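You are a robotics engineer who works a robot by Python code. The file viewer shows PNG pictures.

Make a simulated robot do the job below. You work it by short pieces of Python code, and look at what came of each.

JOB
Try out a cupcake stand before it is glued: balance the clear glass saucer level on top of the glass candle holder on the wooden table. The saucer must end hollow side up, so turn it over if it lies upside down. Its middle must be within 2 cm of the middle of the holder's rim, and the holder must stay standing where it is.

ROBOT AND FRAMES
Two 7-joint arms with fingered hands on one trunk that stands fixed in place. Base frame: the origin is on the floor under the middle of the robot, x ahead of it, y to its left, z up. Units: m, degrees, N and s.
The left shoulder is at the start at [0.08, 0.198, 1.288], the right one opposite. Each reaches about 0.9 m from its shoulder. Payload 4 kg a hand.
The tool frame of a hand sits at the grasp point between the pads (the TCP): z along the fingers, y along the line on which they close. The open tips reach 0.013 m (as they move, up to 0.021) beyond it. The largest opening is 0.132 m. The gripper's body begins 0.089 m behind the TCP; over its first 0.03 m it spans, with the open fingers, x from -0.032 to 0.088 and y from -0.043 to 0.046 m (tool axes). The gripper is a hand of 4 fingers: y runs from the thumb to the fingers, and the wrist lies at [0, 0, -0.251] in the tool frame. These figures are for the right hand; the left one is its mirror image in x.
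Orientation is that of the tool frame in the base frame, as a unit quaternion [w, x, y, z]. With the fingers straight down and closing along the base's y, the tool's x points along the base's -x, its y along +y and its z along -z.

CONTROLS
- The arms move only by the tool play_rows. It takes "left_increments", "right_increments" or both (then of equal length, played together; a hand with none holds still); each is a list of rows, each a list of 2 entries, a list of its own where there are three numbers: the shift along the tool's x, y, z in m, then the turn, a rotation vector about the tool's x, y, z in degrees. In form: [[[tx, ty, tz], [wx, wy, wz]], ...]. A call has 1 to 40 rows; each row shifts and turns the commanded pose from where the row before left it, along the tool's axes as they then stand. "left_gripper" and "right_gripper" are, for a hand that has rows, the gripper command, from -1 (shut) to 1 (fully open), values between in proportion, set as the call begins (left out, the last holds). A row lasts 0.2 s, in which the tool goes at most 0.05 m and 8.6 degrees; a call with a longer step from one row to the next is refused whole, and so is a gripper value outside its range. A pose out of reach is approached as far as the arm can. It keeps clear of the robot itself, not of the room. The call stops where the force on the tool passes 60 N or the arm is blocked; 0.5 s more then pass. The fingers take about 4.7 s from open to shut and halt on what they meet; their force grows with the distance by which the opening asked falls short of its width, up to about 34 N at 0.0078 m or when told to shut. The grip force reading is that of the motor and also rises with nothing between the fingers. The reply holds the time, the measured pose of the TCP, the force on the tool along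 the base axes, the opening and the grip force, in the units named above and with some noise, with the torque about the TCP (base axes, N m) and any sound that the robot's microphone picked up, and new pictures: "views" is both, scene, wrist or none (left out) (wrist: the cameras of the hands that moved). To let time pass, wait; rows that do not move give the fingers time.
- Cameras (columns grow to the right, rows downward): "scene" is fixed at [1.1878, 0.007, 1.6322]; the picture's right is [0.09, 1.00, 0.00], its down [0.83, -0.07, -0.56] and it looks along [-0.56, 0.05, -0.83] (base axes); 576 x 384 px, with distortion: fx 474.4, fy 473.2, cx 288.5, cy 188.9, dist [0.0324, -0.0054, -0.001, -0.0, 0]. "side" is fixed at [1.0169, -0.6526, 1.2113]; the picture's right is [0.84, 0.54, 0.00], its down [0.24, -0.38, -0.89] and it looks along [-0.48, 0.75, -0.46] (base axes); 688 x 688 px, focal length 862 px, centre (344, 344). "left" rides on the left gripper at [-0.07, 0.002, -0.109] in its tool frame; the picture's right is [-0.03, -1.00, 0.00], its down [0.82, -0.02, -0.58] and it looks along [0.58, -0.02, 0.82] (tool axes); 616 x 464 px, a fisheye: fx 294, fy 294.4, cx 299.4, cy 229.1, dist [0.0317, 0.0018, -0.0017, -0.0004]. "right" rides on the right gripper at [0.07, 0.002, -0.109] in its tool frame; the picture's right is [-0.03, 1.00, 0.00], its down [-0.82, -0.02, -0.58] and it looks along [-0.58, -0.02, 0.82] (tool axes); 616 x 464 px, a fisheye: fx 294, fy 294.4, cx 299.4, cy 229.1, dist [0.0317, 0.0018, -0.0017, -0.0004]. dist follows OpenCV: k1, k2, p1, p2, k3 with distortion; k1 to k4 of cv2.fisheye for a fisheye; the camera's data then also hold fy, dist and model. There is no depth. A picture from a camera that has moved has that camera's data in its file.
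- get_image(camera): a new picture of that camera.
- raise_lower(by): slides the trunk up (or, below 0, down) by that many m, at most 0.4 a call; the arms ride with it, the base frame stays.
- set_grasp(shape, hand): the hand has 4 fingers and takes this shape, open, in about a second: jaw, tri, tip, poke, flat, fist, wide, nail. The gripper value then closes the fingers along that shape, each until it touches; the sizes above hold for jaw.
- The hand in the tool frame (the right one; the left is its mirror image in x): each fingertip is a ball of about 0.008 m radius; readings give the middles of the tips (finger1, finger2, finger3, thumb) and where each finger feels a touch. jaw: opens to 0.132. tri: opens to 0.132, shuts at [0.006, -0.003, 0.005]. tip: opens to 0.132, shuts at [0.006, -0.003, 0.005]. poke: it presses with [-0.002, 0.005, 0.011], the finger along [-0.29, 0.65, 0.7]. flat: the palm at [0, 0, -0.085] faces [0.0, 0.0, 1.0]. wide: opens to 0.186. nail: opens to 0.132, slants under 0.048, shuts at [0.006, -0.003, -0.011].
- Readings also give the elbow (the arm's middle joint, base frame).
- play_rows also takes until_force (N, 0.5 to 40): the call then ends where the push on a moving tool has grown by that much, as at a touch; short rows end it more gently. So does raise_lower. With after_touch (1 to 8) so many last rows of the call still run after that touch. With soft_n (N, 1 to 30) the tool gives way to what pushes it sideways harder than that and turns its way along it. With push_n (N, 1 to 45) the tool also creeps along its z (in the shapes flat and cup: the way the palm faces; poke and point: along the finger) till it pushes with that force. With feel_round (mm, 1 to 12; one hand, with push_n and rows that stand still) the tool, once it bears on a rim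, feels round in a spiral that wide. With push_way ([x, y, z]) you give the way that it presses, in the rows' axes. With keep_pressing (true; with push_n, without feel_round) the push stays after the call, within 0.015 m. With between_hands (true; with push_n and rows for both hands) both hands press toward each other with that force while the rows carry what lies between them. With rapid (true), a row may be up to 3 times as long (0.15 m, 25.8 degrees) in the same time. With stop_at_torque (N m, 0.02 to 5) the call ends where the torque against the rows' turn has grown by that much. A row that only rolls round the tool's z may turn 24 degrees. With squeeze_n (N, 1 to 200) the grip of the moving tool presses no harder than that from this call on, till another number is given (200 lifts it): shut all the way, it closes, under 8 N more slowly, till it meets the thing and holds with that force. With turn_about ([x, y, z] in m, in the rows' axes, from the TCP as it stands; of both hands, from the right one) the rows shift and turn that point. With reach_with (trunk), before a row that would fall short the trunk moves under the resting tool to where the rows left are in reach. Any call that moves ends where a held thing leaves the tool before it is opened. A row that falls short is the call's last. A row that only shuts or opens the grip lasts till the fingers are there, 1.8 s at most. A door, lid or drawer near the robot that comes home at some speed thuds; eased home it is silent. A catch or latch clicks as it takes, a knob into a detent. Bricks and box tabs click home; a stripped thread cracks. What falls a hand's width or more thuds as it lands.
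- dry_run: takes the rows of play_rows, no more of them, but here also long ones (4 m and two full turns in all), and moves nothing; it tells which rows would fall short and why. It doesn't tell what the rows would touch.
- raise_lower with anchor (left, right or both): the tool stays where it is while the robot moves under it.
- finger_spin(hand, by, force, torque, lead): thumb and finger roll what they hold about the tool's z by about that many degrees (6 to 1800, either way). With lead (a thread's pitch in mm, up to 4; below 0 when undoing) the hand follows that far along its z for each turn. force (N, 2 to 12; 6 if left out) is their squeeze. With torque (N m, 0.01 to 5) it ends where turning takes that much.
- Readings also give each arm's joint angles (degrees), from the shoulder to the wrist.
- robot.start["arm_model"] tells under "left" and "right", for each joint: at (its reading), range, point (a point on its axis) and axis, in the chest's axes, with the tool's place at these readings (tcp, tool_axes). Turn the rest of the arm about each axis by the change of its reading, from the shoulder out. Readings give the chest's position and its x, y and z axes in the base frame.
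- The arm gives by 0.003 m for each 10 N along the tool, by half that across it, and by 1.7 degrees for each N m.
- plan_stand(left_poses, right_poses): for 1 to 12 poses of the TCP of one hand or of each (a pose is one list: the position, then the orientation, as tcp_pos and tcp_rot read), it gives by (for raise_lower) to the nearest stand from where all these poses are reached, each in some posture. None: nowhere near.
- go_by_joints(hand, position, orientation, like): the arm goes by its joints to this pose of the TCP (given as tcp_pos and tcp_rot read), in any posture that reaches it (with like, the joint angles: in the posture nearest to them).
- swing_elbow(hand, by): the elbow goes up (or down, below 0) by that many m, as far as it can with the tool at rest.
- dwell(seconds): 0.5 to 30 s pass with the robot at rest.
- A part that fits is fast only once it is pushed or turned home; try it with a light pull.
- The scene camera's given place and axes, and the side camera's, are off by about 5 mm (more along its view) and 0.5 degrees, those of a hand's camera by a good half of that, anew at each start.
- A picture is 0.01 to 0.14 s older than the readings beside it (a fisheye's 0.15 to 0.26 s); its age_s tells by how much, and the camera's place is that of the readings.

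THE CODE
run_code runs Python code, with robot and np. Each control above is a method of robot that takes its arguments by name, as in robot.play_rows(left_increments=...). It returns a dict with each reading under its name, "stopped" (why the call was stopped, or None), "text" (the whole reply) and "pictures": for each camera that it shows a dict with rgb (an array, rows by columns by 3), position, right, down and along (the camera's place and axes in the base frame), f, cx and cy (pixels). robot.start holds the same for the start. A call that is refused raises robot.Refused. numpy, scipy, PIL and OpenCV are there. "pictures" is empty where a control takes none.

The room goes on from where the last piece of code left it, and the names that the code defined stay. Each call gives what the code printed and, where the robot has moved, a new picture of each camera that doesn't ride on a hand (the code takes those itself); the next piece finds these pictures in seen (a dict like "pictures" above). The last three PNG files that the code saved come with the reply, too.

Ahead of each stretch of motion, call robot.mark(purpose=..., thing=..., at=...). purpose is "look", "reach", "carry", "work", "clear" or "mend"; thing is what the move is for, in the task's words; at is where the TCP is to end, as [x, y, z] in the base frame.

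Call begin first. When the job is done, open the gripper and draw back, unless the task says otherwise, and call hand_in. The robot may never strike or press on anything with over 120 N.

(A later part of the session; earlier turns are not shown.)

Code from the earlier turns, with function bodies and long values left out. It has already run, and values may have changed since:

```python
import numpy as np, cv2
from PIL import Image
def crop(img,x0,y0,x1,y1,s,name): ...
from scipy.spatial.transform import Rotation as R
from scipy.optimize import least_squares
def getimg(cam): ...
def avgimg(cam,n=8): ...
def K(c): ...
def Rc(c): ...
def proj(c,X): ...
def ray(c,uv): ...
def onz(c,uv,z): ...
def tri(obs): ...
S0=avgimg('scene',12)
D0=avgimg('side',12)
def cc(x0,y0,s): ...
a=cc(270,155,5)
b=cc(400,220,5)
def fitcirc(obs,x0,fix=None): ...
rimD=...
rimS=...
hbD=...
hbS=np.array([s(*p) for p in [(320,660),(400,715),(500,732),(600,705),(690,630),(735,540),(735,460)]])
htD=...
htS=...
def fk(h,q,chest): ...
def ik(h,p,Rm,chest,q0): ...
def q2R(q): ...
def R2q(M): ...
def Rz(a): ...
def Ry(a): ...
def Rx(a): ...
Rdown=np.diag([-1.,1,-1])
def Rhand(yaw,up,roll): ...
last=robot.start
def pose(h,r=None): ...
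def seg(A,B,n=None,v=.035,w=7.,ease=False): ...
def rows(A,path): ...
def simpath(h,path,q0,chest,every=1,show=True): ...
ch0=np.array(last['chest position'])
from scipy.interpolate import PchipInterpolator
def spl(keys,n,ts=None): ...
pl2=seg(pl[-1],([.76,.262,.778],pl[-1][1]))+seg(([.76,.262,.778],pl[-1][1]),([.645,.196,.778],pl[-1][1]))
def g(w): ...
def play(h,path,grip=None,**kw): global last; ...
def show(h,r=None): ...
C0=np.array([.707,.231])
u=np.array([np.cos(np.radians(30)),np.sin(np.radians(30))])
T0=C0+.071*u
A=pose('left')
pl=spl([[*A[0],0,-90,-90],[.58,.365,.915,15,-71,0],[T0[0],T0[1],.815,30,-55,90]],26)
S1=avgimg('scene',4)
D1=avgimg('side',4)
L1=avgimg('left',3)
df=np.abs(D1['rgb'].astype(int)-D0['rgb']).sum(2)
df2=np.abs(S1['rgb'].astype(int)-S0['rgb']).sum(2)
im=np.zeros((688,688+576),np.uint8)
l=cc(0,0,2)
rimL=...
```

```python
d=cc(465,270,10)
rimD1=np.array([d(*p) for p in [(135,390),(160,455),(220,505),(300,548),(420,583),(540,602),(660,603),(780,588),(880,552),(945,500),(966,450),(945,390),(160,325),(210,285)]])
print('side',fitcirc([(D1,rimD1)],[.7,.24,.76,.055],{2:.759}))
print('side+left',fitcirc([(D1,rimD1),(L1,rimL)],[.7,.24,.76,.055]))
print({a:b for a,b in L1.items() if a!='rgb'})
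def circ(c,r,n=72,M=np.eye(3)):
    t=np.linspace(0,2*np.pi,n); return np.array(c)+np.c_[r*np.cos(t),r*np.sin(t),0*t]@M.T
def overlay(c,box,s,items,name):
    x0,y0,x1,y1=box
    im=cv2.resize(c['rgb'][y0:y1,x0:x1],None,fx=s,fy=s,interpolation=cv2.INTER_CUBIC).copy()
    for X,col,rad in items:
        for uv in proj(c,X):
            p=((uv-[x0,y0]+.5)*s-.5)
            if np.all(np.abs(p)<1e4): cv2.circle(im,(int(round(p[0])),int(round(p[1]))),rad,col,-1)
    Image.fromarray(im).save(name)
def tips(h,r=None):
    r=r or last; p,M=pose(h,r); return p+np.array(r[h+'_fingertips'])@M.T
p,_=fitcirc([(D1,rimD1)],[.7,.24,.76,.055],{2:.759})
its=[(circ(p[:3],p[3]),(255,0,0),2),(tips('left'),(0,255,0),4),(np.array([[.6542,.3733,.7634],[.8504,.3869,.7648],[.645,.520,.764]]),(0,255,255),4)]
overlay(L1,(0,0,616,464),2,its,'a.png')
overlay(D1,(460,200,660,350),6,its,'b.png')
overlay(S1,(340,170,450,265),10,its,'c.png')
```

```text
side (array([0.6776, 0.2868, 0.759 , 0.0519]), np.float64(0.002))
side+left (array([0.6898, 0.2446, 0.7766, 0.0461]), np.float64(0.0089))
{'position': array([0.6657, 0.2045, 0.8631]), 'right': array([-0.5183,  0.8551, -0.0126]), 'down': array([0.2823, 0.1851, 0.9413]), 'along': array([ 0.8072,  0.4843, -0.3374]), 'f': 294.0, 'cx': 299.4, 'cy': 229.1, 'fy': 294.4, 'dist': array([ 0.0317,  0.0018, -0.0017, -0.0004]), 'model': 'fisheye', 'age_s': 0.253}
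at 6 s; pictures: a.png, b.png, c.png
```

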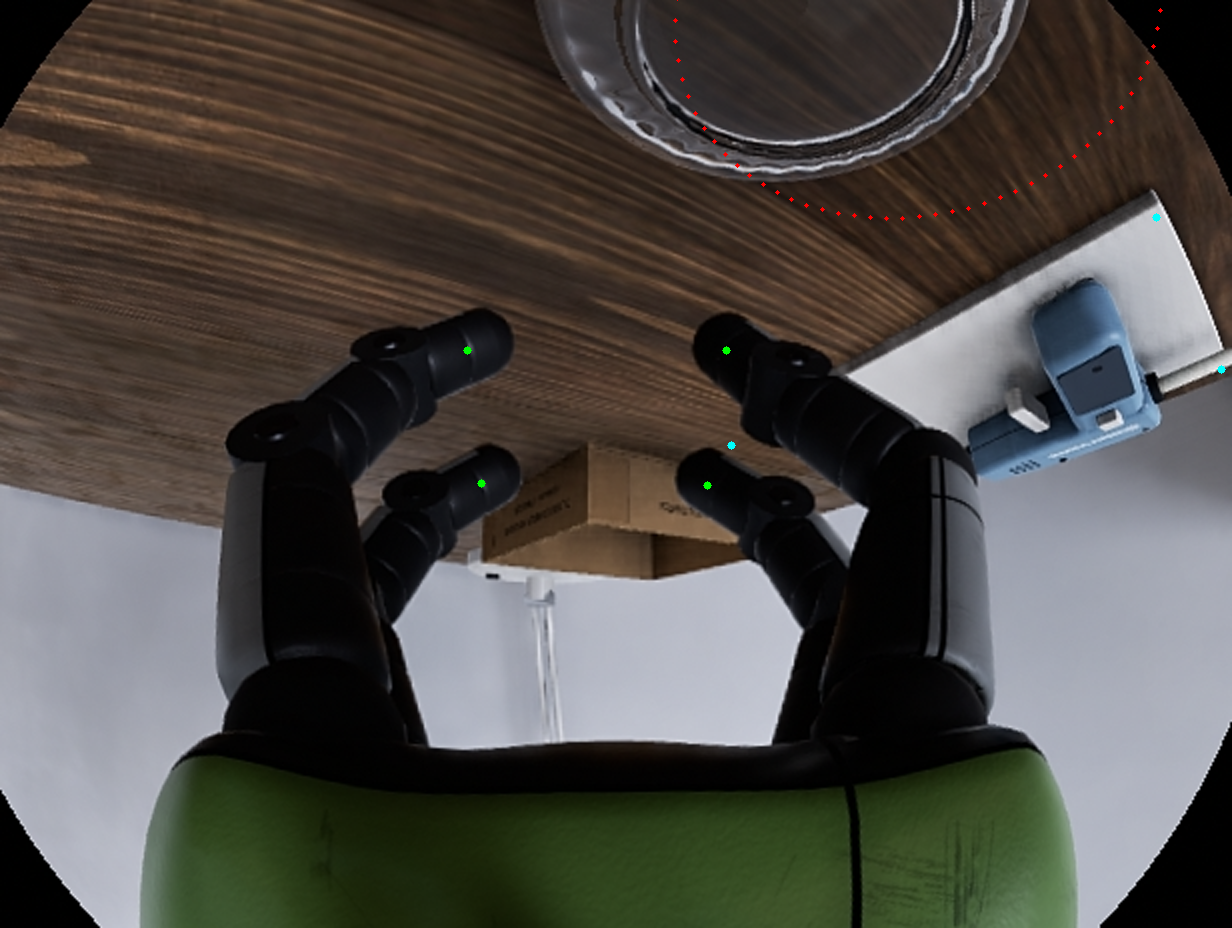

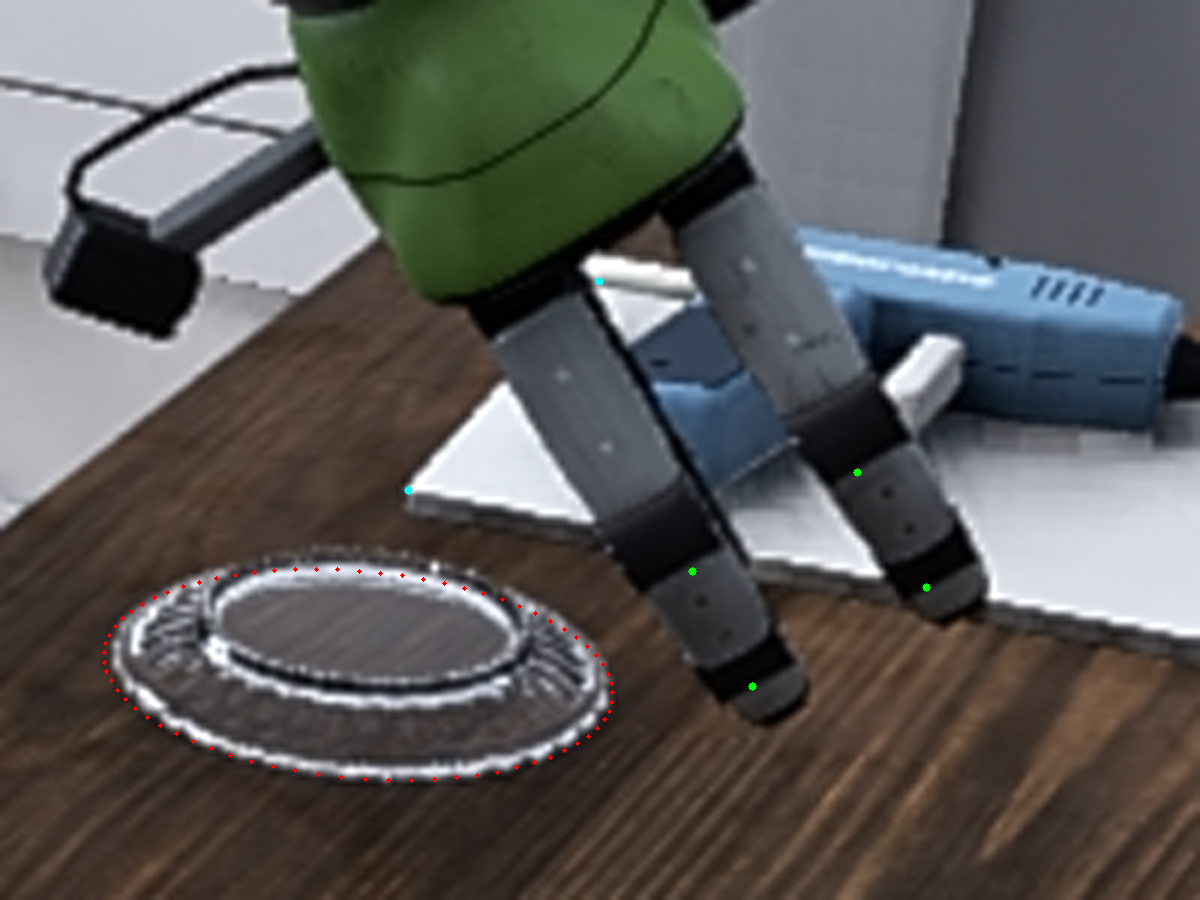

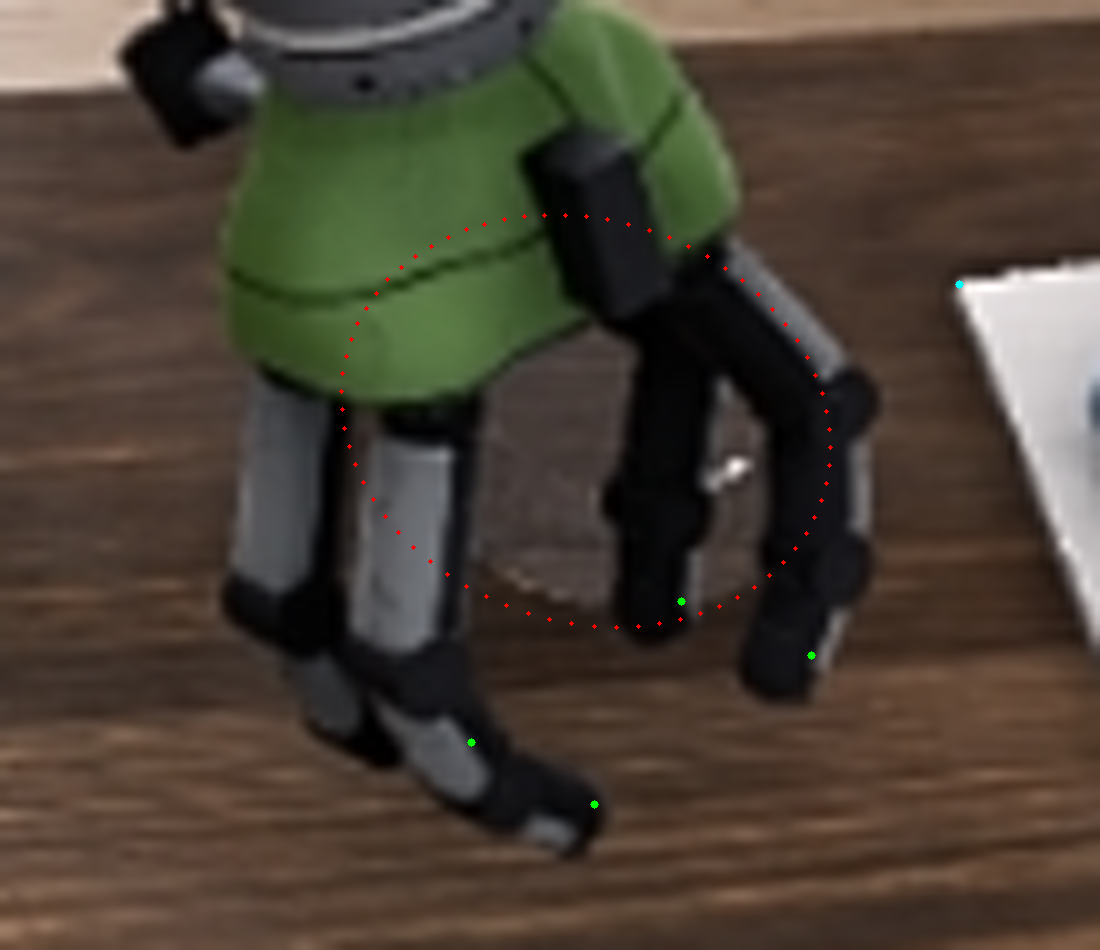

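```python
last=robot.dwell(seconds=0.6); print(last['t'])
S1=avgimg('scene',3); D2=avgimg('side',3); L1=avgimg('left',3)
print(np.abs(D2['rgb'][280:340,470:570].astype(int)-D1['rgb'][280:340,470:570]).mean())
its=[(circ(p[:3],p[3]),(255,0,0),2),(tips('left'),(0,255,0),4),(np.array([[.6542,.3733,.7634],[.8504,.3869,.7648],[.645,.520,.764]]),(0,255,255),4)]
overlay(L1,(0,0,616,464),2,its,'a.png')
overlay(D2,(460,200,660,350),6,its,'b.png')
overlay(S1,(340,170,450,265),10,its,'c.png')
```

```text
6.6
27.685222222222222
at 7 s; pictures: scene, side, a.png, b.png, c.png
```

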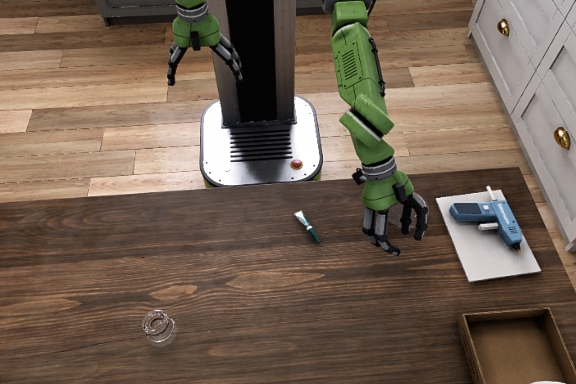

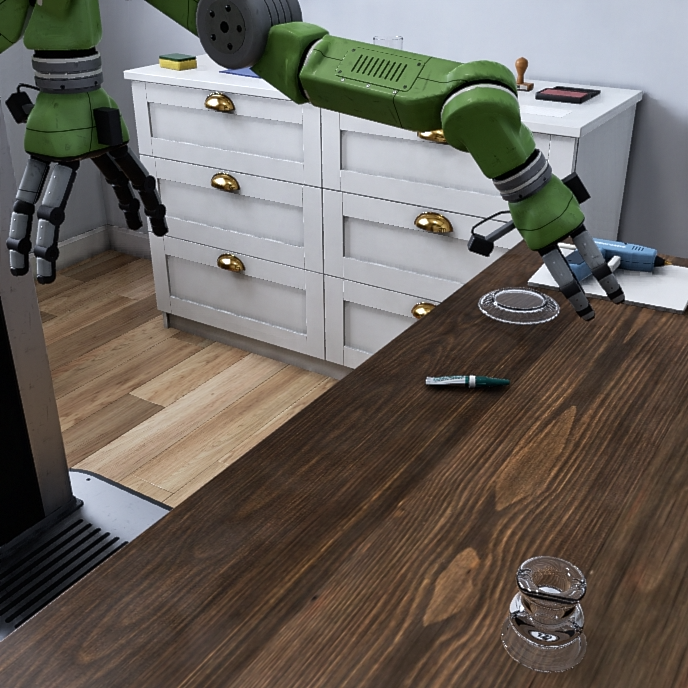

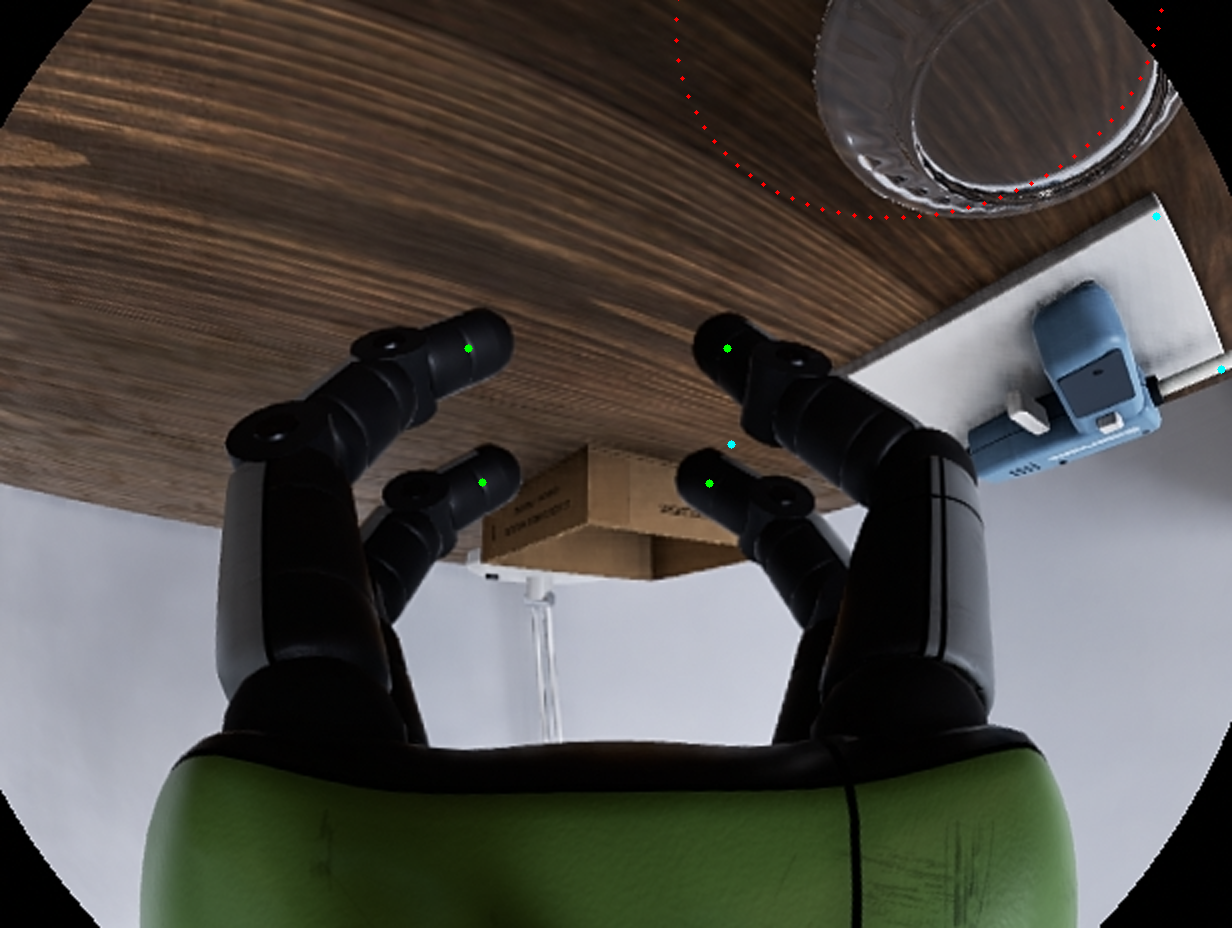

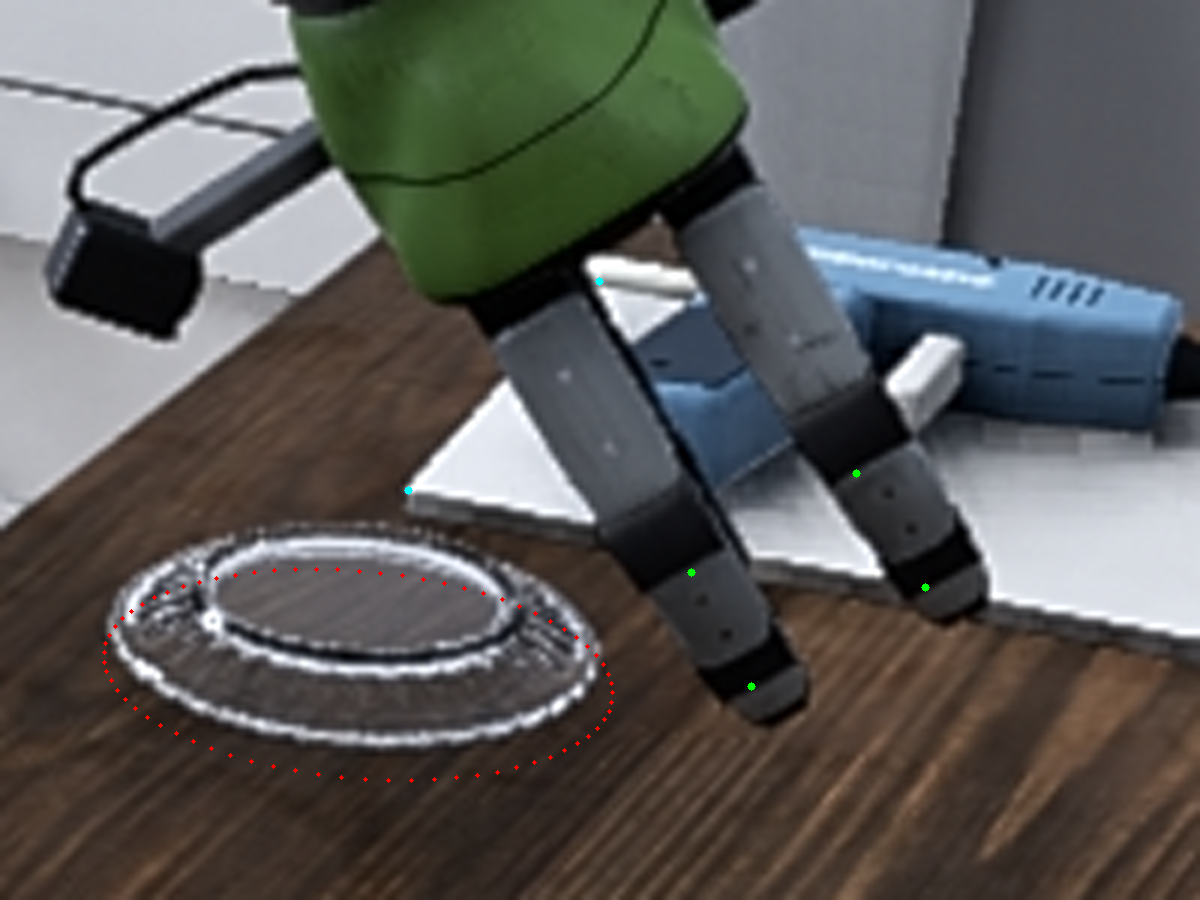

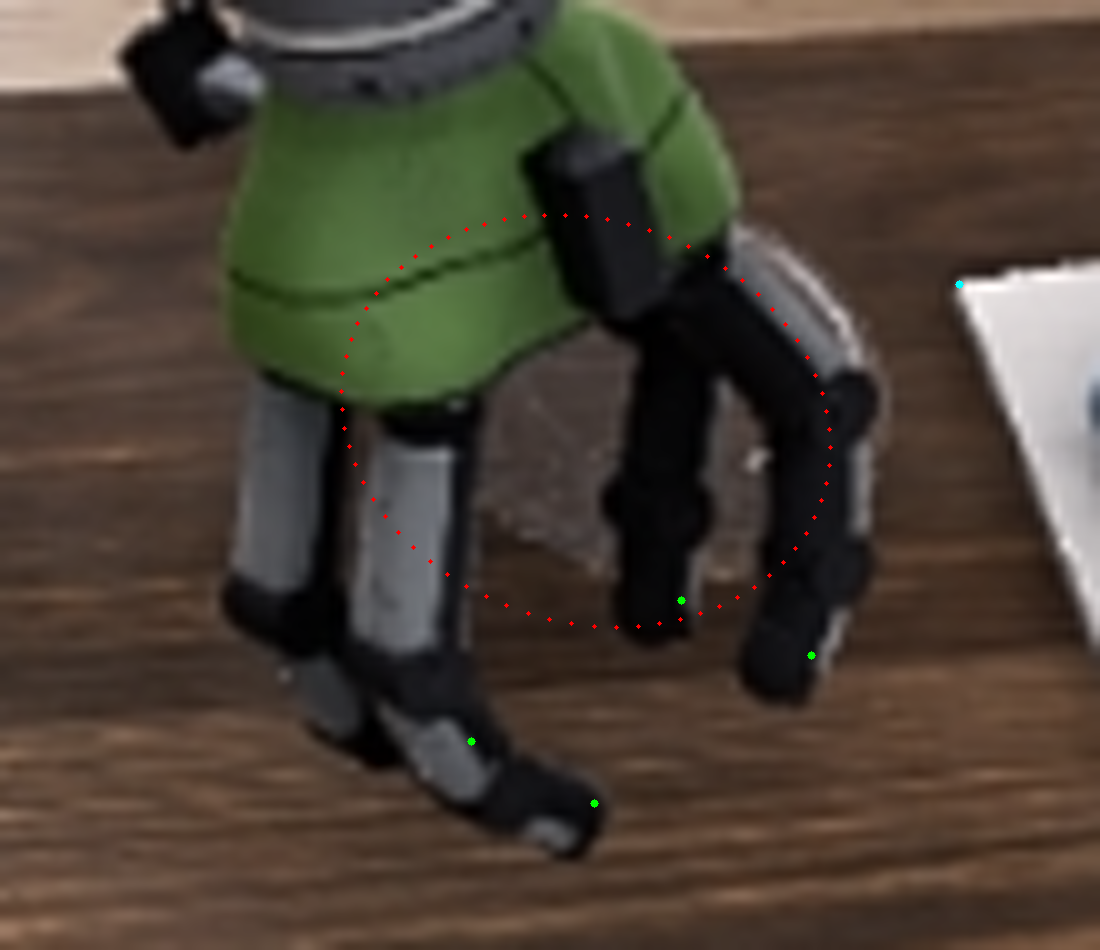

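```python
tipsL1=tips('left')
overlay(D0,(0,180,200,300),6,[(tips('right',robot.start),(0,255,0),3)],'a.png')
overlay(S0,(150,40,260,100),10,[(tips('right',robot.start),(0,255,0),3)],'b.png')
crop(L1['rgb'],400,0,616,250,5,'c.png')
print(proj(D0,tips('right',robot.start)),proj(S0,tips('right',robot.start)),proj(D2,tipsL1),proj(S1,tipsL1),proj(L1,tipsL1))
```

```text
[[131.8862 222.7071]
 [157.45   229.0754]
 [ 44.5213 273.7726]
 [ 18.9295 266.2305]] [[238.689   64.0057]
 [239.4901  75.3758]
 [171.011   78.8987]
 [172.3207  67.591 ]] [[584.7625 313.9309]
 [613.7121 297.4108]
 [602.181  278.4072]
 [574.7066 294.872 ]] [[386.6932 243.6367]
 [398.984  249.8491]
 [420.6736 235.0032]
 [407.6622 229.5951]] [[233.8871 173.614 ]
 [240.8799 240.5269]
 [354.3223 241.269 ]
 [363.399  173.6869]]
at 7 s; pictures: a.png, b.png, c.png
```

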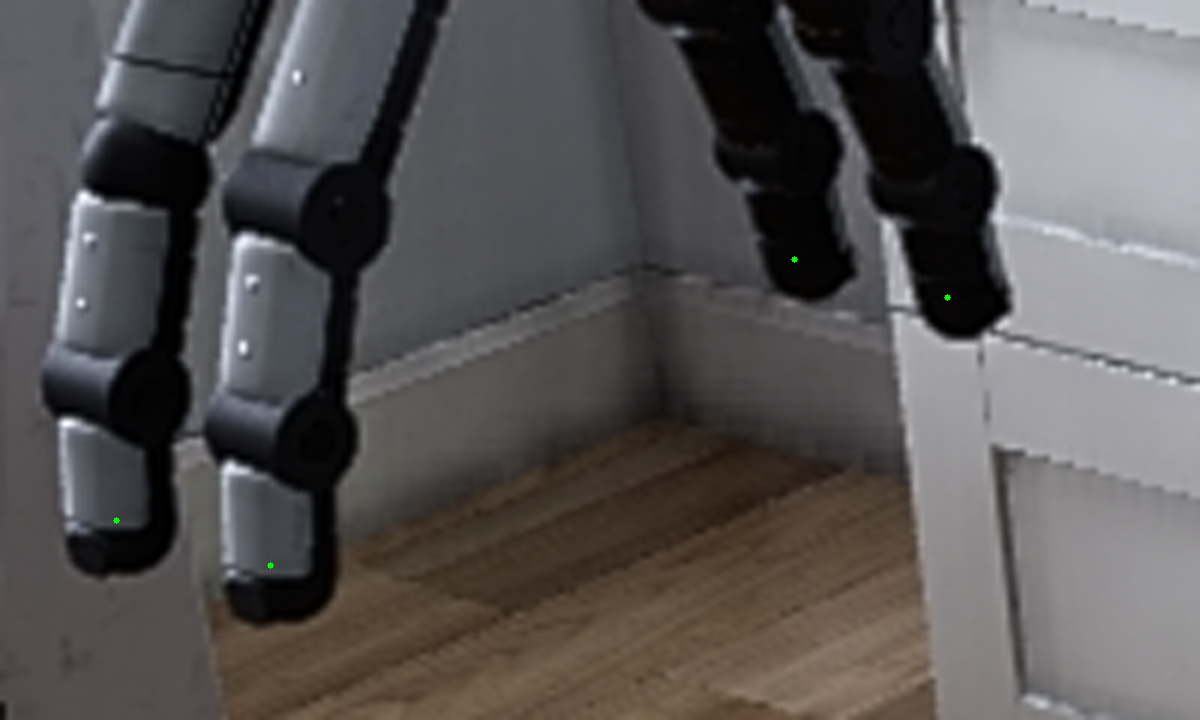

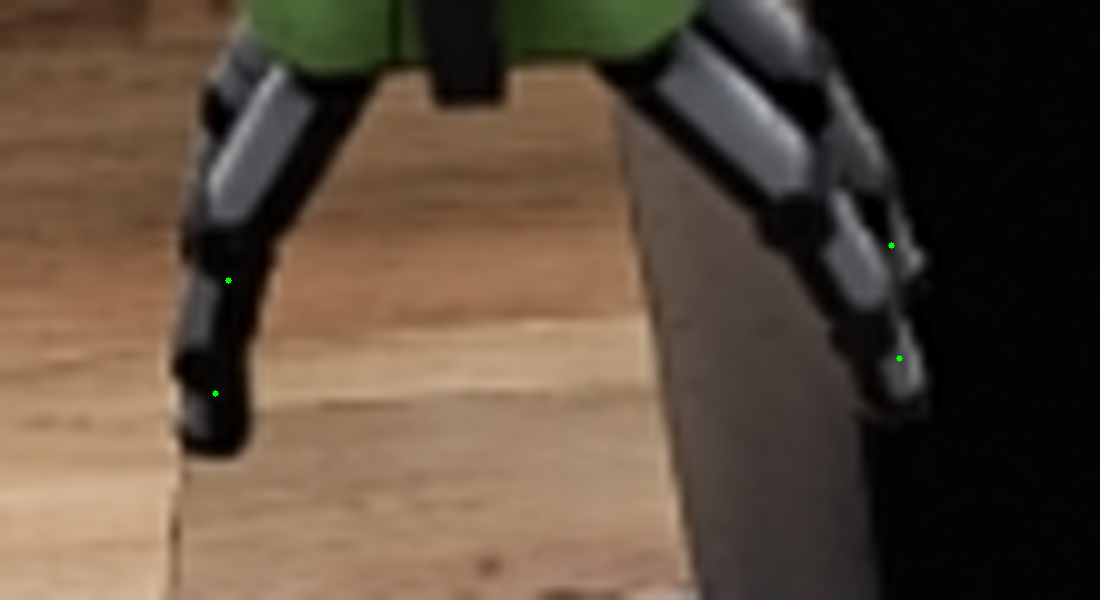

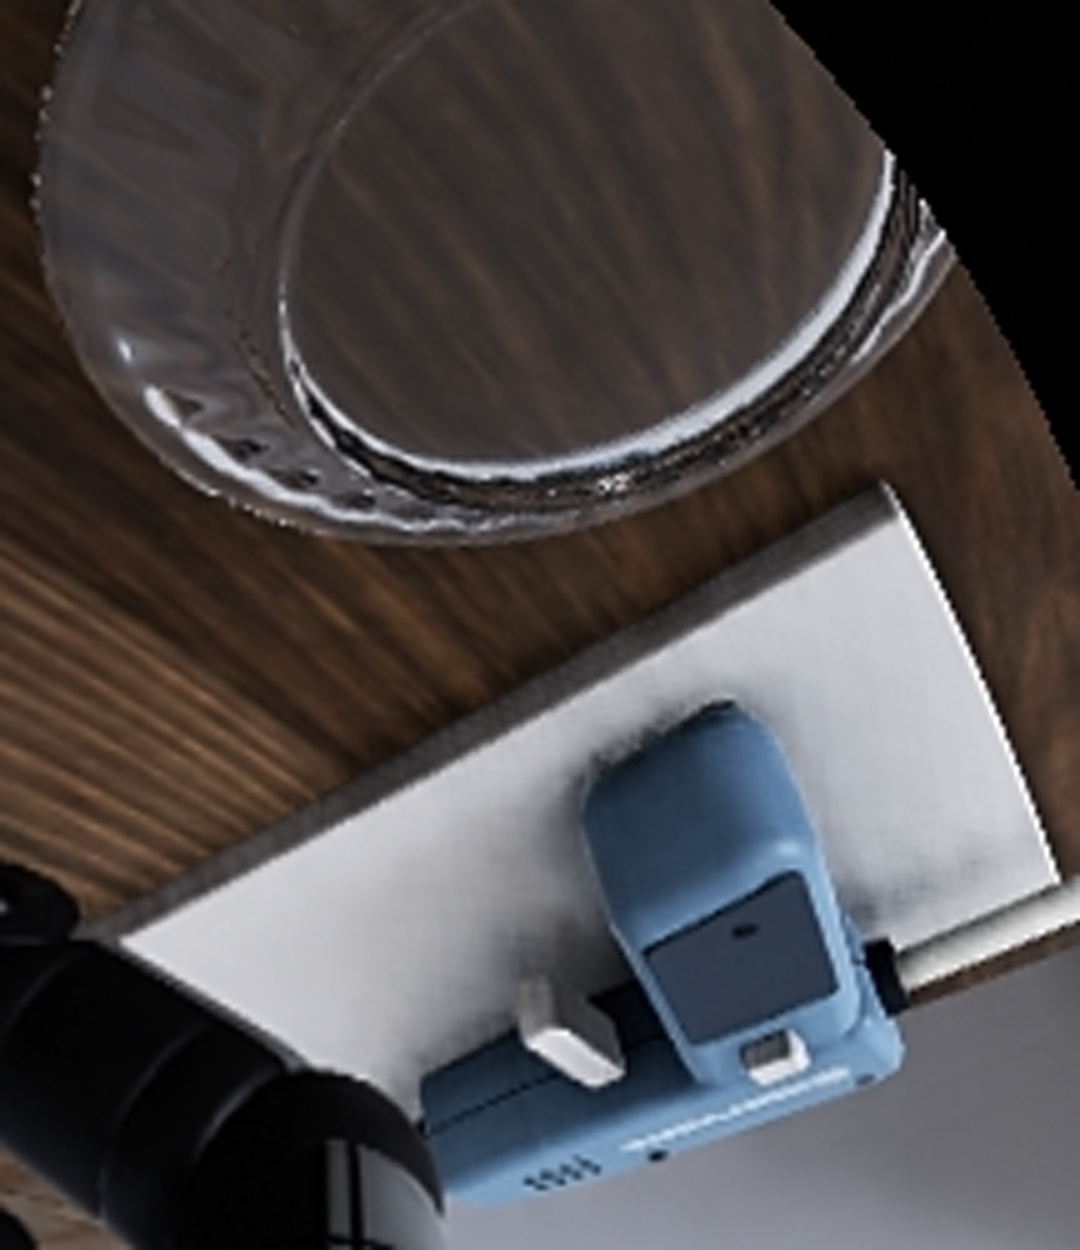

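```python
def adj(c,d):
    # d: translation (cam axes, m), rotation (cam axes, rad)
    c2=dict(c); M=Rc(c).T
    c2['position']=c['position']+M@d[:3]
    M2=M@R.from_rotvec(d[3:]).as_matrix()
    c2['right'],c2['down'],c2['along']=M2.T
    return c2
tR0=tips('right',robot.start)
k1=cc(0,180,6);k2=cc(150,40,10);k3=cc(460,200,6);k4=cc(340,170,10);k5=cc(400,0,5)
known=[('side',D0,tR0[0],k1(806,256)),('side',D0,tR0[1],k1(962,292)),('side',D0,tR0[2],k1(279,567)),('side',D0,tR0[3],k1(121,521)),
 ('scene',S0,tR0[2],k2(215,420)),('scene',S0,tR0[1],k2(892,385)),
 ('side',D2,tipsL1[0],k3(767,684)),('side',D2,tipsL1[1],k3(948,583)),
 ('scene',S1,tipsL1[3],k4(652,605)),('scene',S1,tipsL1[2],k4(779,665)),('scene',S1,tipsL1[1],k4(565,813)),
 ('left',L1,tipsL1[0],l(478,343)),('left',L1,tipsL1[1],l(489,476)),('left',L1,tipsL1[2],l(708,480)),('left',L1,tipsL1[3],l(729,347))]
feats=[[('scene',S0,a(1243,60)),('side',D0,b(672,52))],
 [('scene',S0,a(829,217)),('side',D0,b(640,308)),('left',L1,k5(900,513))],
 [('scene',S0,a(996,633)),('side',D0,b(1415,452))],
 [('scene',S0,a(247,437)),('side',D0,b(549,810))],
 [('scene',S0,a(1248,492)),('side',D0,b(1360,215))],
 [('scene',S0,a(1089,157)),('side',D0,b(757,120))],
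 [('scene',S0,a(943,262)),('side',D0,b(850,202)),('left',L1,k5(743,930))],
 [('scene',S0,a(1217,333)),('side',D0,b(1127,118)),('left',L1,k5(657,1156))]]
rimL2=np.array([k5(*p) for p in [(75,5),(45,95),(35,200),(60,310),(120,415),(215,495),(320,535),(440,548),(580,528),(720,468),(840,380),(940,275)]])
rimD2=np.array([k3(*p) for p in [(108,620),(130,665),(190,708),(280,738),(390,748),(490,736),(560,710),(599,660),(580,615),(130,580)]])
# circles: list of (obs list, x0, dz above the table or None)
circs={'s0':([('side',D0,rimD),('scene',S0,rimS)],[.70,.235,.751,.051]),
       's1':([('side',D2,rimD2),('left',L1,rimL2)],[.665,.305,.751,.051]),
       'hb':([('side',D0,hbD),('scene',S0,hbS)],[.89,-.2,.751,.029]),
       'ht':([('side',D0,htD),('scene',S0,htS)],[.89,-.2,.805,.023])}
cams=['scene','side','left','right']
def bundle(ztab=None,extra=None):
    F0=[tri([(c,uv) for n,c,uv in f])[0] for f in feats]
    x0=np.r_[np.zeros(24),.751,np.ravel(F0),np.ravel([v[1] for v in circs.values()])]
    def unpack(x):
        D={n:x[6*i:6*i+6] for i,n in enumerate(cams)}
        F=x[25:25+3*len(feats)].reshape(-1,3); C=dict(zip(circs,x[25+3*len(feats):].reshape(-1,4)))
        return D,x[24],F,C
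    def res(x):
        D,zt,F,C=unpack(x); o=[]
        for n in cams:
            s_=1 if n in('scene','side') else .55
            o+=list(D[n][:3]/(np.array([.004,.004,.007])*s_))+list(D[n][3:]/(np.radians(.4)*s_))
        for n,c,X,uv in known: o+=list((proj(adj(c,D[n]),X)[0]-uv)/(1. if n in('scene','side') else 2.))
        for f,X in zip(feats,F):
            for n,c,uv in f: o+=list((proj(adj(c,D[n]),X)[0]-uv)/.6)
        o.append((F[0][2]-zt)/.0005)
        for k,(obs,_) in circs.items():
            p=C[k]
            for n,c,uv in obs:
                X=onz(adj(c,D[n]),uv,p[2]); o+=list((np.hypot(X[:,0]-p[0],X[:,1]-p[1])-p[3])/.0012)
            if k!='ht': o.append((p[2]-zt-.001)/.0007)
        o+=list((C['hb'][:2]-C['ht'][:2])/.0005)
        if ztab: o.append((zt-ztab)/.0007)
        if extra: o+=list(extra(D,zt,F,C))
        return np.array(o)
    s=least_squares(res,x0,x_scale=.01)
    print('rms',np.sqrt(np.mean(s.fun**2)),'max',np.abs(s.fun).max())
    return unpack(s.x)
D,zt,F,C=bundle()
print(D,zt,F,C,sep='\n')
print(onz(adj(S0,D['scene']),[(0,202),(200,189),(330,180),(518,167)],zt))
print(onz(adj(S0,D['scene']),[a(120,292),a(160,278),a(247,437)],zt+.004))
```

```text
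rms 0.4527157082601042 max 1.4476429113721418
{'scene': array([ 0.0017, -0.001 , -0.0087,  0.0022,  0.002 , -0.0009]), 'side': array([ 0.0003, -0.0013,  0.0024, -0.0019, -0.003 ,  0.0015]), 'left': array([-0.0012,  0.0014, -0.0056,  0.0001,  0.0012,  0.0025]), 'right': array([-0., -0.,  0.,  0.,  0.,  0.])}
0.7497843312964689
[[0.5719 0.5997 0.7496]
 [0.6466 0.3839 0.756 ]
 [0.8454 0.3981 0.7571]
 [0.7346 0.1133 0.7579]
 [0.8016 0.5088 0.7738]
 [0.6343 0.5    0.7706]
 [0.6904 0.4142 0.7853]
 [0.7344 0.5158 0.7854]]
{'s0': array([0.7002, 0.2403, 0.7509, 0.0514]), 's1': array([0.6629, 0.3137, 0.7507, 0.0521]), 'hb': array([ 0.8933, -0.2025,  0.7511,  0.0292]), 'ht': array([ 0.8934, -0.2024,  0.8057,  0.0234])}
[[ 0.5722 -0.573   0.7498]
 [ 0.5738 -0.1377  0.7498]
 [ 0.5736  0.1591  0.7498]
 [ 0.574   0.5992  0.7498]]
[[0.6574 0.0673 0.7538]
 [0.6517 0.0855 0.7538]
 [0.7328 0.1139 0.7538]]
at 7 s; pictures: none, as the robot has not moved
```

```python
AL=pose('left'); AR=pose('right')
for y1 in [.22,.25]:
  for dz in [.30,.35,.40]:
    p1=spl([[*AR[0],0,-90,-90],[.43,.02,.5*(.913+.73+dz)-.03,-8,-35,-135],[.50,y1,.727+dz,0,30,-180]],12)+[(np.array([.55,y1,.755+dz]),Rhand(0,30,-180))]
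    p2=spl([[.55,y1,.755+dz,0,30,-180],[.55,y1-.03,.84+dz,-3,22,-180],[.62,.03,.93+dz,-10,-8,-270],[.78,-.16,.90+dz,-10,-28,-360],[.855,-.195,.82+dz,-10,-30,-360]],22)
    pr=[AR]*4+p1+p2
    plf=seg(AL,([.50,.52,1.0],Rhand(35,-55,90)),n=5); plf+= [plf[-1]]*(len(pr)-5)
    print(y1,dz,robot.dry_run(right_increments=rows(AR,pr),left_increments=rows(AL,plf))['text'].split('fingertips')[0])
simpath('right',p1+p2,last['right_joint angles'],ch0,2)
```

```text
0.22 0.3 right hand would fall short: row 33, 34, 35, 36, 37, 38 (row 33: joint 3, 7 at its end (1 is at the shoulder); short by 0.009 m and 3.0 degrees; another posture of the arm reaches the last pose; with reach_with the robot looks for a place from which the rows are in reach)
left 
0.22 0.35 right hand would fall short: row 33, 34, 35, 36, 37, 38, 39 (row 33: joint 3, 7 at its end (1 is at the shoulder); short by 0.027 m and 7.0 degrees; another posture of the arm reaches the last pose; with reach_with the robot looks for a place from which the rows are in reach)
left 
0.22 0.4 right hand would fall short: row 33, 34, 35, 36, 37, 38, 39 (row 33: joint 3, 7 at its end (1 is at the shoulder); short by 0.039 m and 11.0 degrees; another posture of the arm reaches the last pose; with reach_with the robot looks for a place from which the rows are in reach)
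left 
0.25 0.3 right hand would fall short: row 33, 34, 35, 36, 37, 38 (row 33: joint 3, 7 at its end (1 is at the shoulder); short by 0.009 m and 3.0 degrees; another posture of the arm reaches the last pose; with reach_with the robot looks for a place from which the rows are in reach)
left 
0.25 0.35 right hand would fall short: row 33, 34, 35, 36, 37, 38, 39 (row 33: joint 3, 7 at its end (1 is at the shoulder); short by 0.028 m and 7.0 degrees; another posture of the arm reaches the last pose; with reach_with the robot looks for a place from which the rows are in reach)
left 
0.25 0.4 right hand would fall short: row 15, 16, 17, 33, 34, 35, 36, 37, 38, 39 (row 15: the arm would meet the other arm; short by 0.01 m and 3.0 degrees; another posture of the arm reaches the last pose; with reach_with the robot looks for a place from which the rows are in reach)
left 
0 [-22. -40.  71.  92. 110. 155.  39.] 0.0 elbow [ 0.09 -0.19  1.03] wrist [ 0.34 -0.09  1.17]
2 [-36. -37.  59. 106. 110. 137.  50.] 0.0 elbow [ 0.08 -0.2   1.01] wrist [ 0.29 -0.04  1.17]
4 [-53. -33.  54. 105. 100. 121.  57.] 0.0 elbow [ 0.08 -0.2   1.  ] wrist [0.24 0.02 1.15]
6 [-64. -26.  49.  96.  87. 106.  60.] 0.0 elbow [ 0.09 -0.17  1.  ] wrist [0.21 0.08 1.12]
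8 [-69. -14.  43.  82.  72.  92.  63.] 0.0 elbow [ 0.11 -0.13  0.99] wrist [0.21 0.15 1.07]
10 [-68.   3.  32.  64.  51.  81.  71.] 0.0 elbow [ 0.13 -0.07  1.01] wrist [0.25 0.21 1.02]
12 [-61.  21.  24.  49.  38.  73.  81.] 0.0 elbow [ 0.18 -0.02  1.04] wrist [0.33 0.25 1.03]
14 [-61.  19.  29.  53.  44.  70.  75.] 0.0 elbow [ 0.18 -0.02  1.04] wrist [0.33 0.25 1.06]
16 [-61.  16.  36.  57.  52.  69.  65.] 0.0 elbow [ 0.18 -0.02  1.05] wrist [0.32 0.24 1.11]
18 [-61.  12.  43.  60.  62.  69.  51.] 0.0 elbow [ 0.18 -0.03  1.06] wrist [0.32 0.23 1.16]
20 [-57.   6.  61.  61.  77.  75.   3.] 0.0 elbow [ 0.18 -0.04  1.09] wrist [0.32 0.18 1.25]
22 [-48.   2.  82.  53.  92.  84. -58.] 0.0 elbow [ 0.2  -0.07  1.14] wrist [0.35 0.11 1.34]
24 [ -36.    2.   95.   42.  108.   88. -105.] 0.0 elbow [ 0.22 -0.1   1.18] wrist [0.4  0.03 1.38]
26 [ -20.   14.   94.   29.  125.   88. -156.] 0.0 elbow [ 0.26 -0.13  1.21] wrist [ 0.48 -0.05  1.41]
28 [ -12.   28.   93.    2.  133.   73. -172.] 2.43 elbow [ 0.28 -0.15  1.26] wrist [ 0.55 -0.09  1.4 ]
30 [  -9.   37.   81.    2.  135.   69. -172.] 2.79 elbow [ 0.31 -0.16  1.26] wrist [ 0.59 -0.11  1.38]
32 [  -7.   43.   71.    2.  139.   65. -172.] 2.42 elbow [ 0.33 -0.16  1.26] wrist [ 0.62 -0.13  1.36]
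34 [  -6.   45.   64.    2.  142.   61. -172.] 1.8 elbow [ 0.34 -0.17  1.26] wrist [ 0.64 -0.14  1.33]
at 7 s; pictures: scene, side
```

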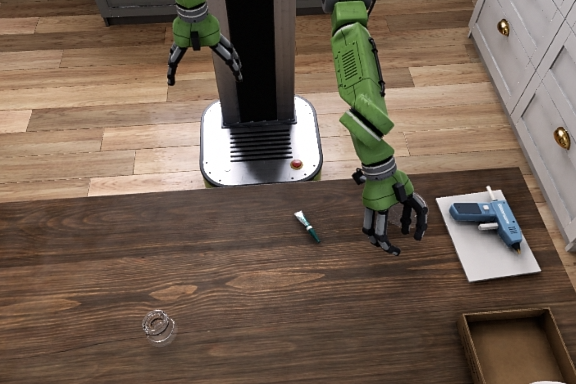

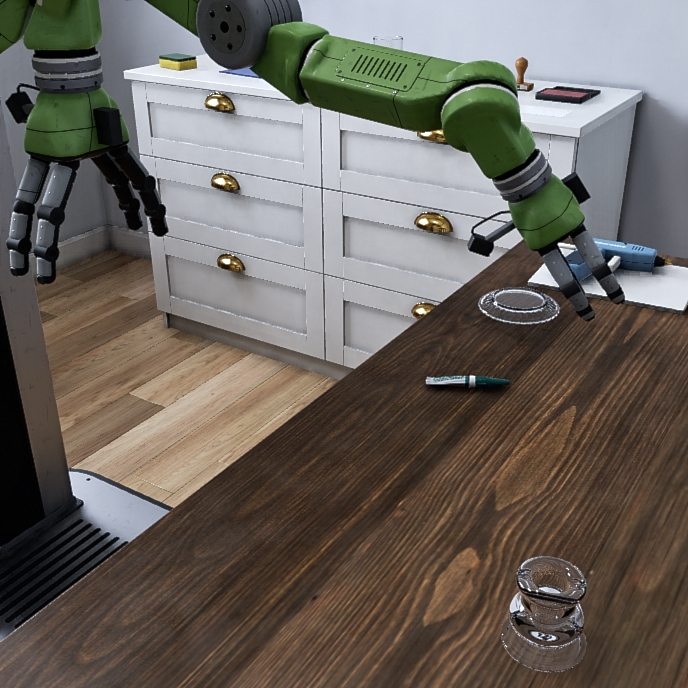

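```python
C0=np.array([.663,.3137]); u=np.array([np.cos(np.radians(40)),np.sin(np.radians(40))])
T0=C0+.071*u; ML=Rhand(40,-55,90)
A=pose('left')
pl=spl([[*A[0],30,-55,90],[T0[0]+.008,T0[1]-.012,.803,39,-55,90],[T0[0],T0[1],.782,40,-55,90]],7,[0,.6,1])
pull=seg(pl[-1],([*(T0-.11*u),.774],ML))
print(robot.dry_run(left_increments=rows(A,pl+pull))['text'])
robot.mark(purpose='reach',thing='clear glass saucer',at=[float(T0[0]),float(T0[1]),.773])
play('left',pl,g(.03)); show('left')
A=pose('left')
play('left',seg(A,([T0[0],T0[1],.767],ML),n=9),until_force=2.5); show('left')
print(tips('left'))
L2=getimg('left')
overlay(adj(L2,D['left']),(0,0,616,464),2,[(circ(C['s1'][:3],C['s1'][3]),(255,0,0),2),(tips('left'),(0,255,0),4)],'a.png')
```

```text
every row is in reach
left fingertips at the last pose, as now bent (base frame): [[0.641, 0.26, 0.761], [0.663, 0.279, 0.781], [0.627, 0.322, 0.781], [0.605, 0.303, 0.76]]
t 8.9 stopped None
  left_tcp_pos [0.7154, 0.3609, 0.7835]
  left_tcp_rot [-0.102, 0.898, 0.324, 0.281]
  left_force [0.3, 0.1, 0.6]
  left_ft_torque [0.0, 0.0, -0.01]
  left_grip_width 0.0292
  left_gripper_force 0.0
  left_shape jaw
  left_fingertips [[-0.0172, 0.0226, 0.0051], [0.0184, 0.0235, 0.0055], [0.0181, -0.0228, 0.0053], [-0.0175, -0.0229, 0.0049]]
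  left_joint angles [7.6, 28.3, 19.0, 37.7, 140.5, 66.1, 111.4]
  left_elbow [0.3059, 0.2282, 1.053]
  left joints allow a turn about the tool's z of [290.0, -60.0]
  chest position [0.0024, -0.0006, 1.2892]
t 10.8 stopped stopped in row 7 (left hand): the force on the tool changed by as much as was asked; the commanded pose now lies on the row's line, as far along as the tool got
  left_tcp_pos [0.7175, 0.3593, 0.7753]
  left_tcp_rot [-0.102, 0.896, 0.325, 0.284]
  left_force [0.0, 0.0, 1.3]
  left_ft_torque [-0.01, 0.01, 0.02]
  left_grip_width 0.03
  left_gripper_force 0.1
  left_shape jaw
  left_fingertips [[-0.0172, 0.0226, 0.0051], [0.0184, 0.0235, 0.0055], [0.0181, -0.0228, 0.0053], [-0.0175, -0.0229, 0.0049]]
  left_touch [[-0.0234, 0.0216, 0.0142], None, None, [-0.0234, -0.0257, 0.0141]]
  left_joint angles [7.5, 29.6, 17.1, 36.6, 140.7, 63.8, 113.4]
  left_elbow [0.309, 0.2268, 1.0545]
  left joints allow a turn about the tool's z of [290.0, -60.0]
  chest position [0.0022, -0.0007, 1.2892]
[[0.7234 0.3348 0.7613]
 [0.7465 0.3529 0.7814]
 [0.7166 0.3883 0.7813]
 [0.694  0.3695 0.7612]]
at 11 s; pictures: scene, side, a.png
```

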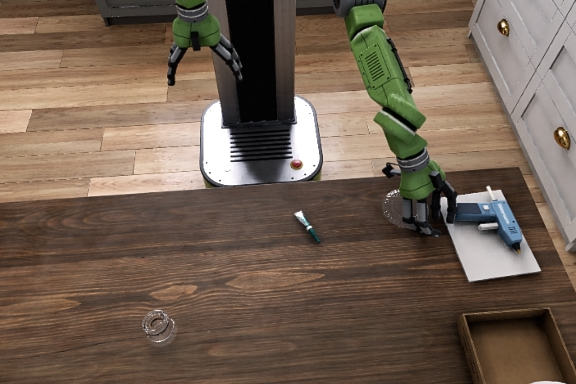

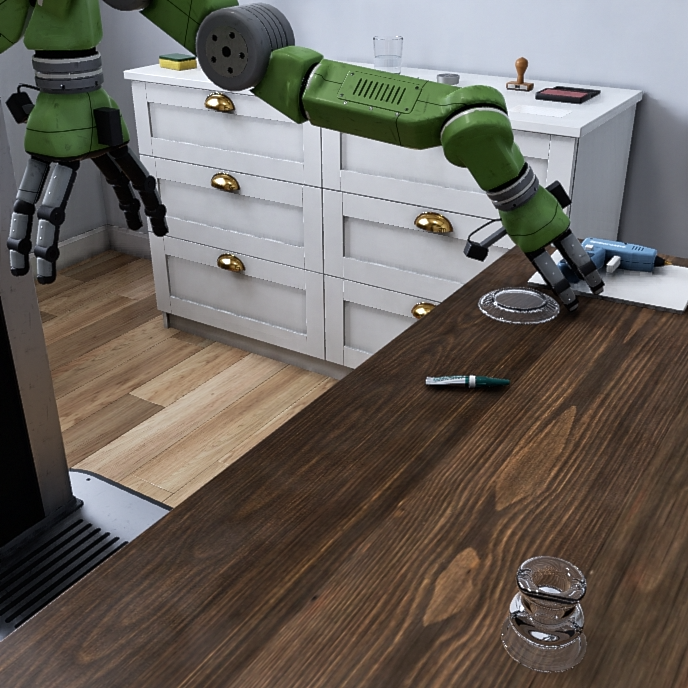

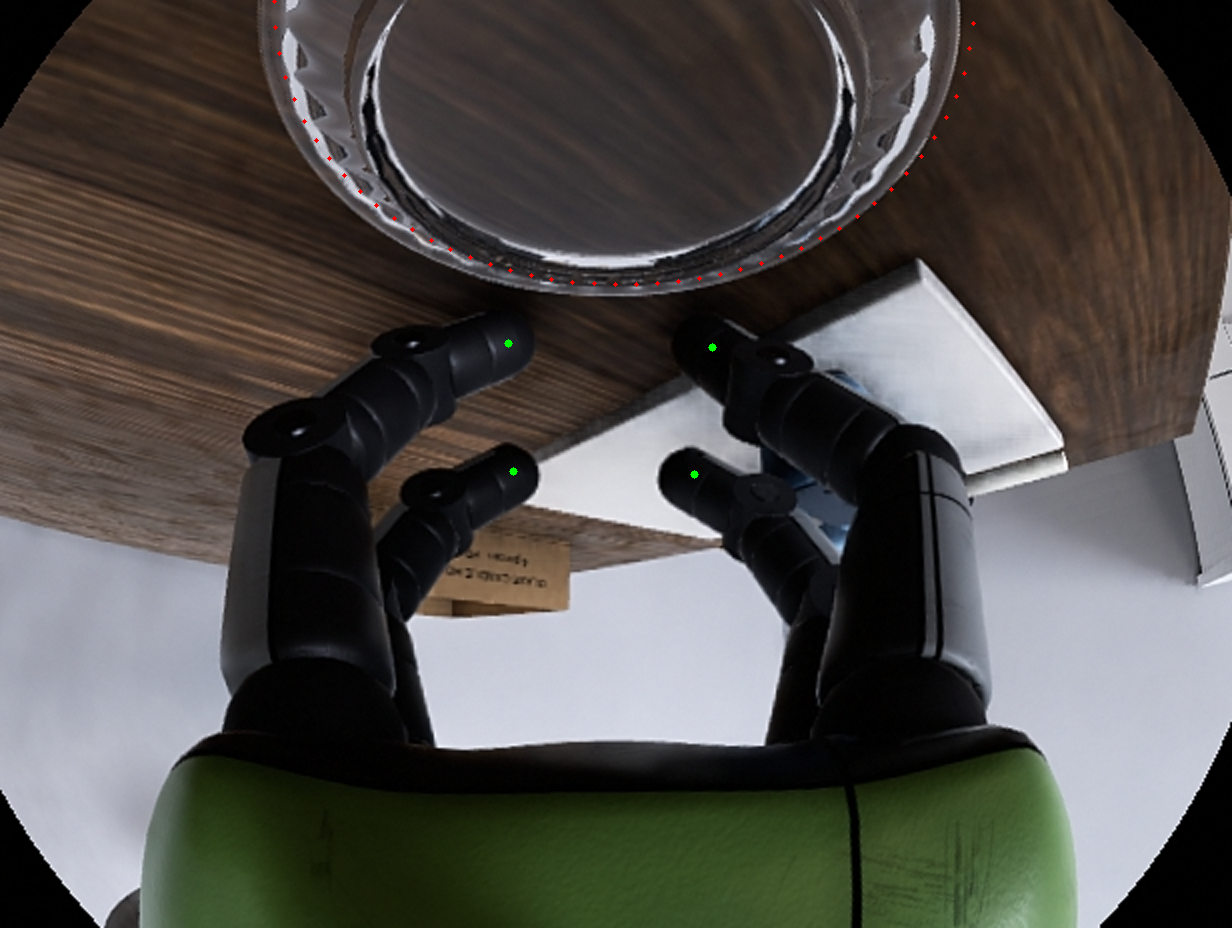

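```python
A=pose('left')
T1=A[0][:2]-.092*u
robot.mark(purpose='work',thing='clear glass saucer',at=[float(T1[0]),float(T1[1]),.7765])
P1=(np.r_[A[0][:2]-.002*u,.7767],ML)
pl=[P1]+seg(P1,(np.r_[T1,.7765],ML),n=14,ease=True)
play('left',pl); show('left')
L3=getimg('left'); D3=getimg('side'); S3=getimg('scene')
Cp=np.r_[pose('left')[0][:2]-.062*u,.751]
edge=np.c_[np.full(60,.5737),np.linspace(.1,.4,60),np.full(60,.75)]
its=[(circ(Cp,.0515),(255,0,0),2),(tips('left'),(0,255,0),4),(edge,(0,255,255),2)]
print(Cp)
overlay(adj(L3,D['left']),(0,0,616,464),2,its,'a.png')
overlay(adj(D3,D['side']),(400,260,540,360),8,its,'b.png')
overlay(adj(S3,D['scene']),(335,150,425,230),12,its,'c.png')
```

```text
t 14.0 stopped None
  left_tcp_pos [0.6485, 0.2998, 0.7771]
  left_tcp_rot [-0.103, 0.895, 0.329, 0.284]
  left_force [1.3, 1.2, 0.9]
  left_ft_torque [-0.05, 0.0, -0.01]
  left_grip_width 0.03
  left_gripper_force 0.1
  left_shape jaw
  left_fingertips [[-0.0172, 0.0226, 0.0051], [0.0184, 0.0235, 0.0055], [0.0181, -0.0228, 0.0053], [-0.0175, -0.0229, 0.0049]]
  left_touch [[-0.024, 0.0233, 0.0104], None, None, [-0.0241, -0.0217, 0.009]]
  left_joint angles [1.1, 6.8, 29.8, 55.5, 134.8, 77.1, 112.3]
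  left_elbow [0.2281, 0.204, 1.0099]
  left joints allow a turn about the tool's z of [300.0, -60.0]
  chest position [0.0017, -0.0002, 1.2886]
[0.601  0.2599 0.751 ]
at 14 s; pictures: scene, side, a.png, b.png, c.png
```

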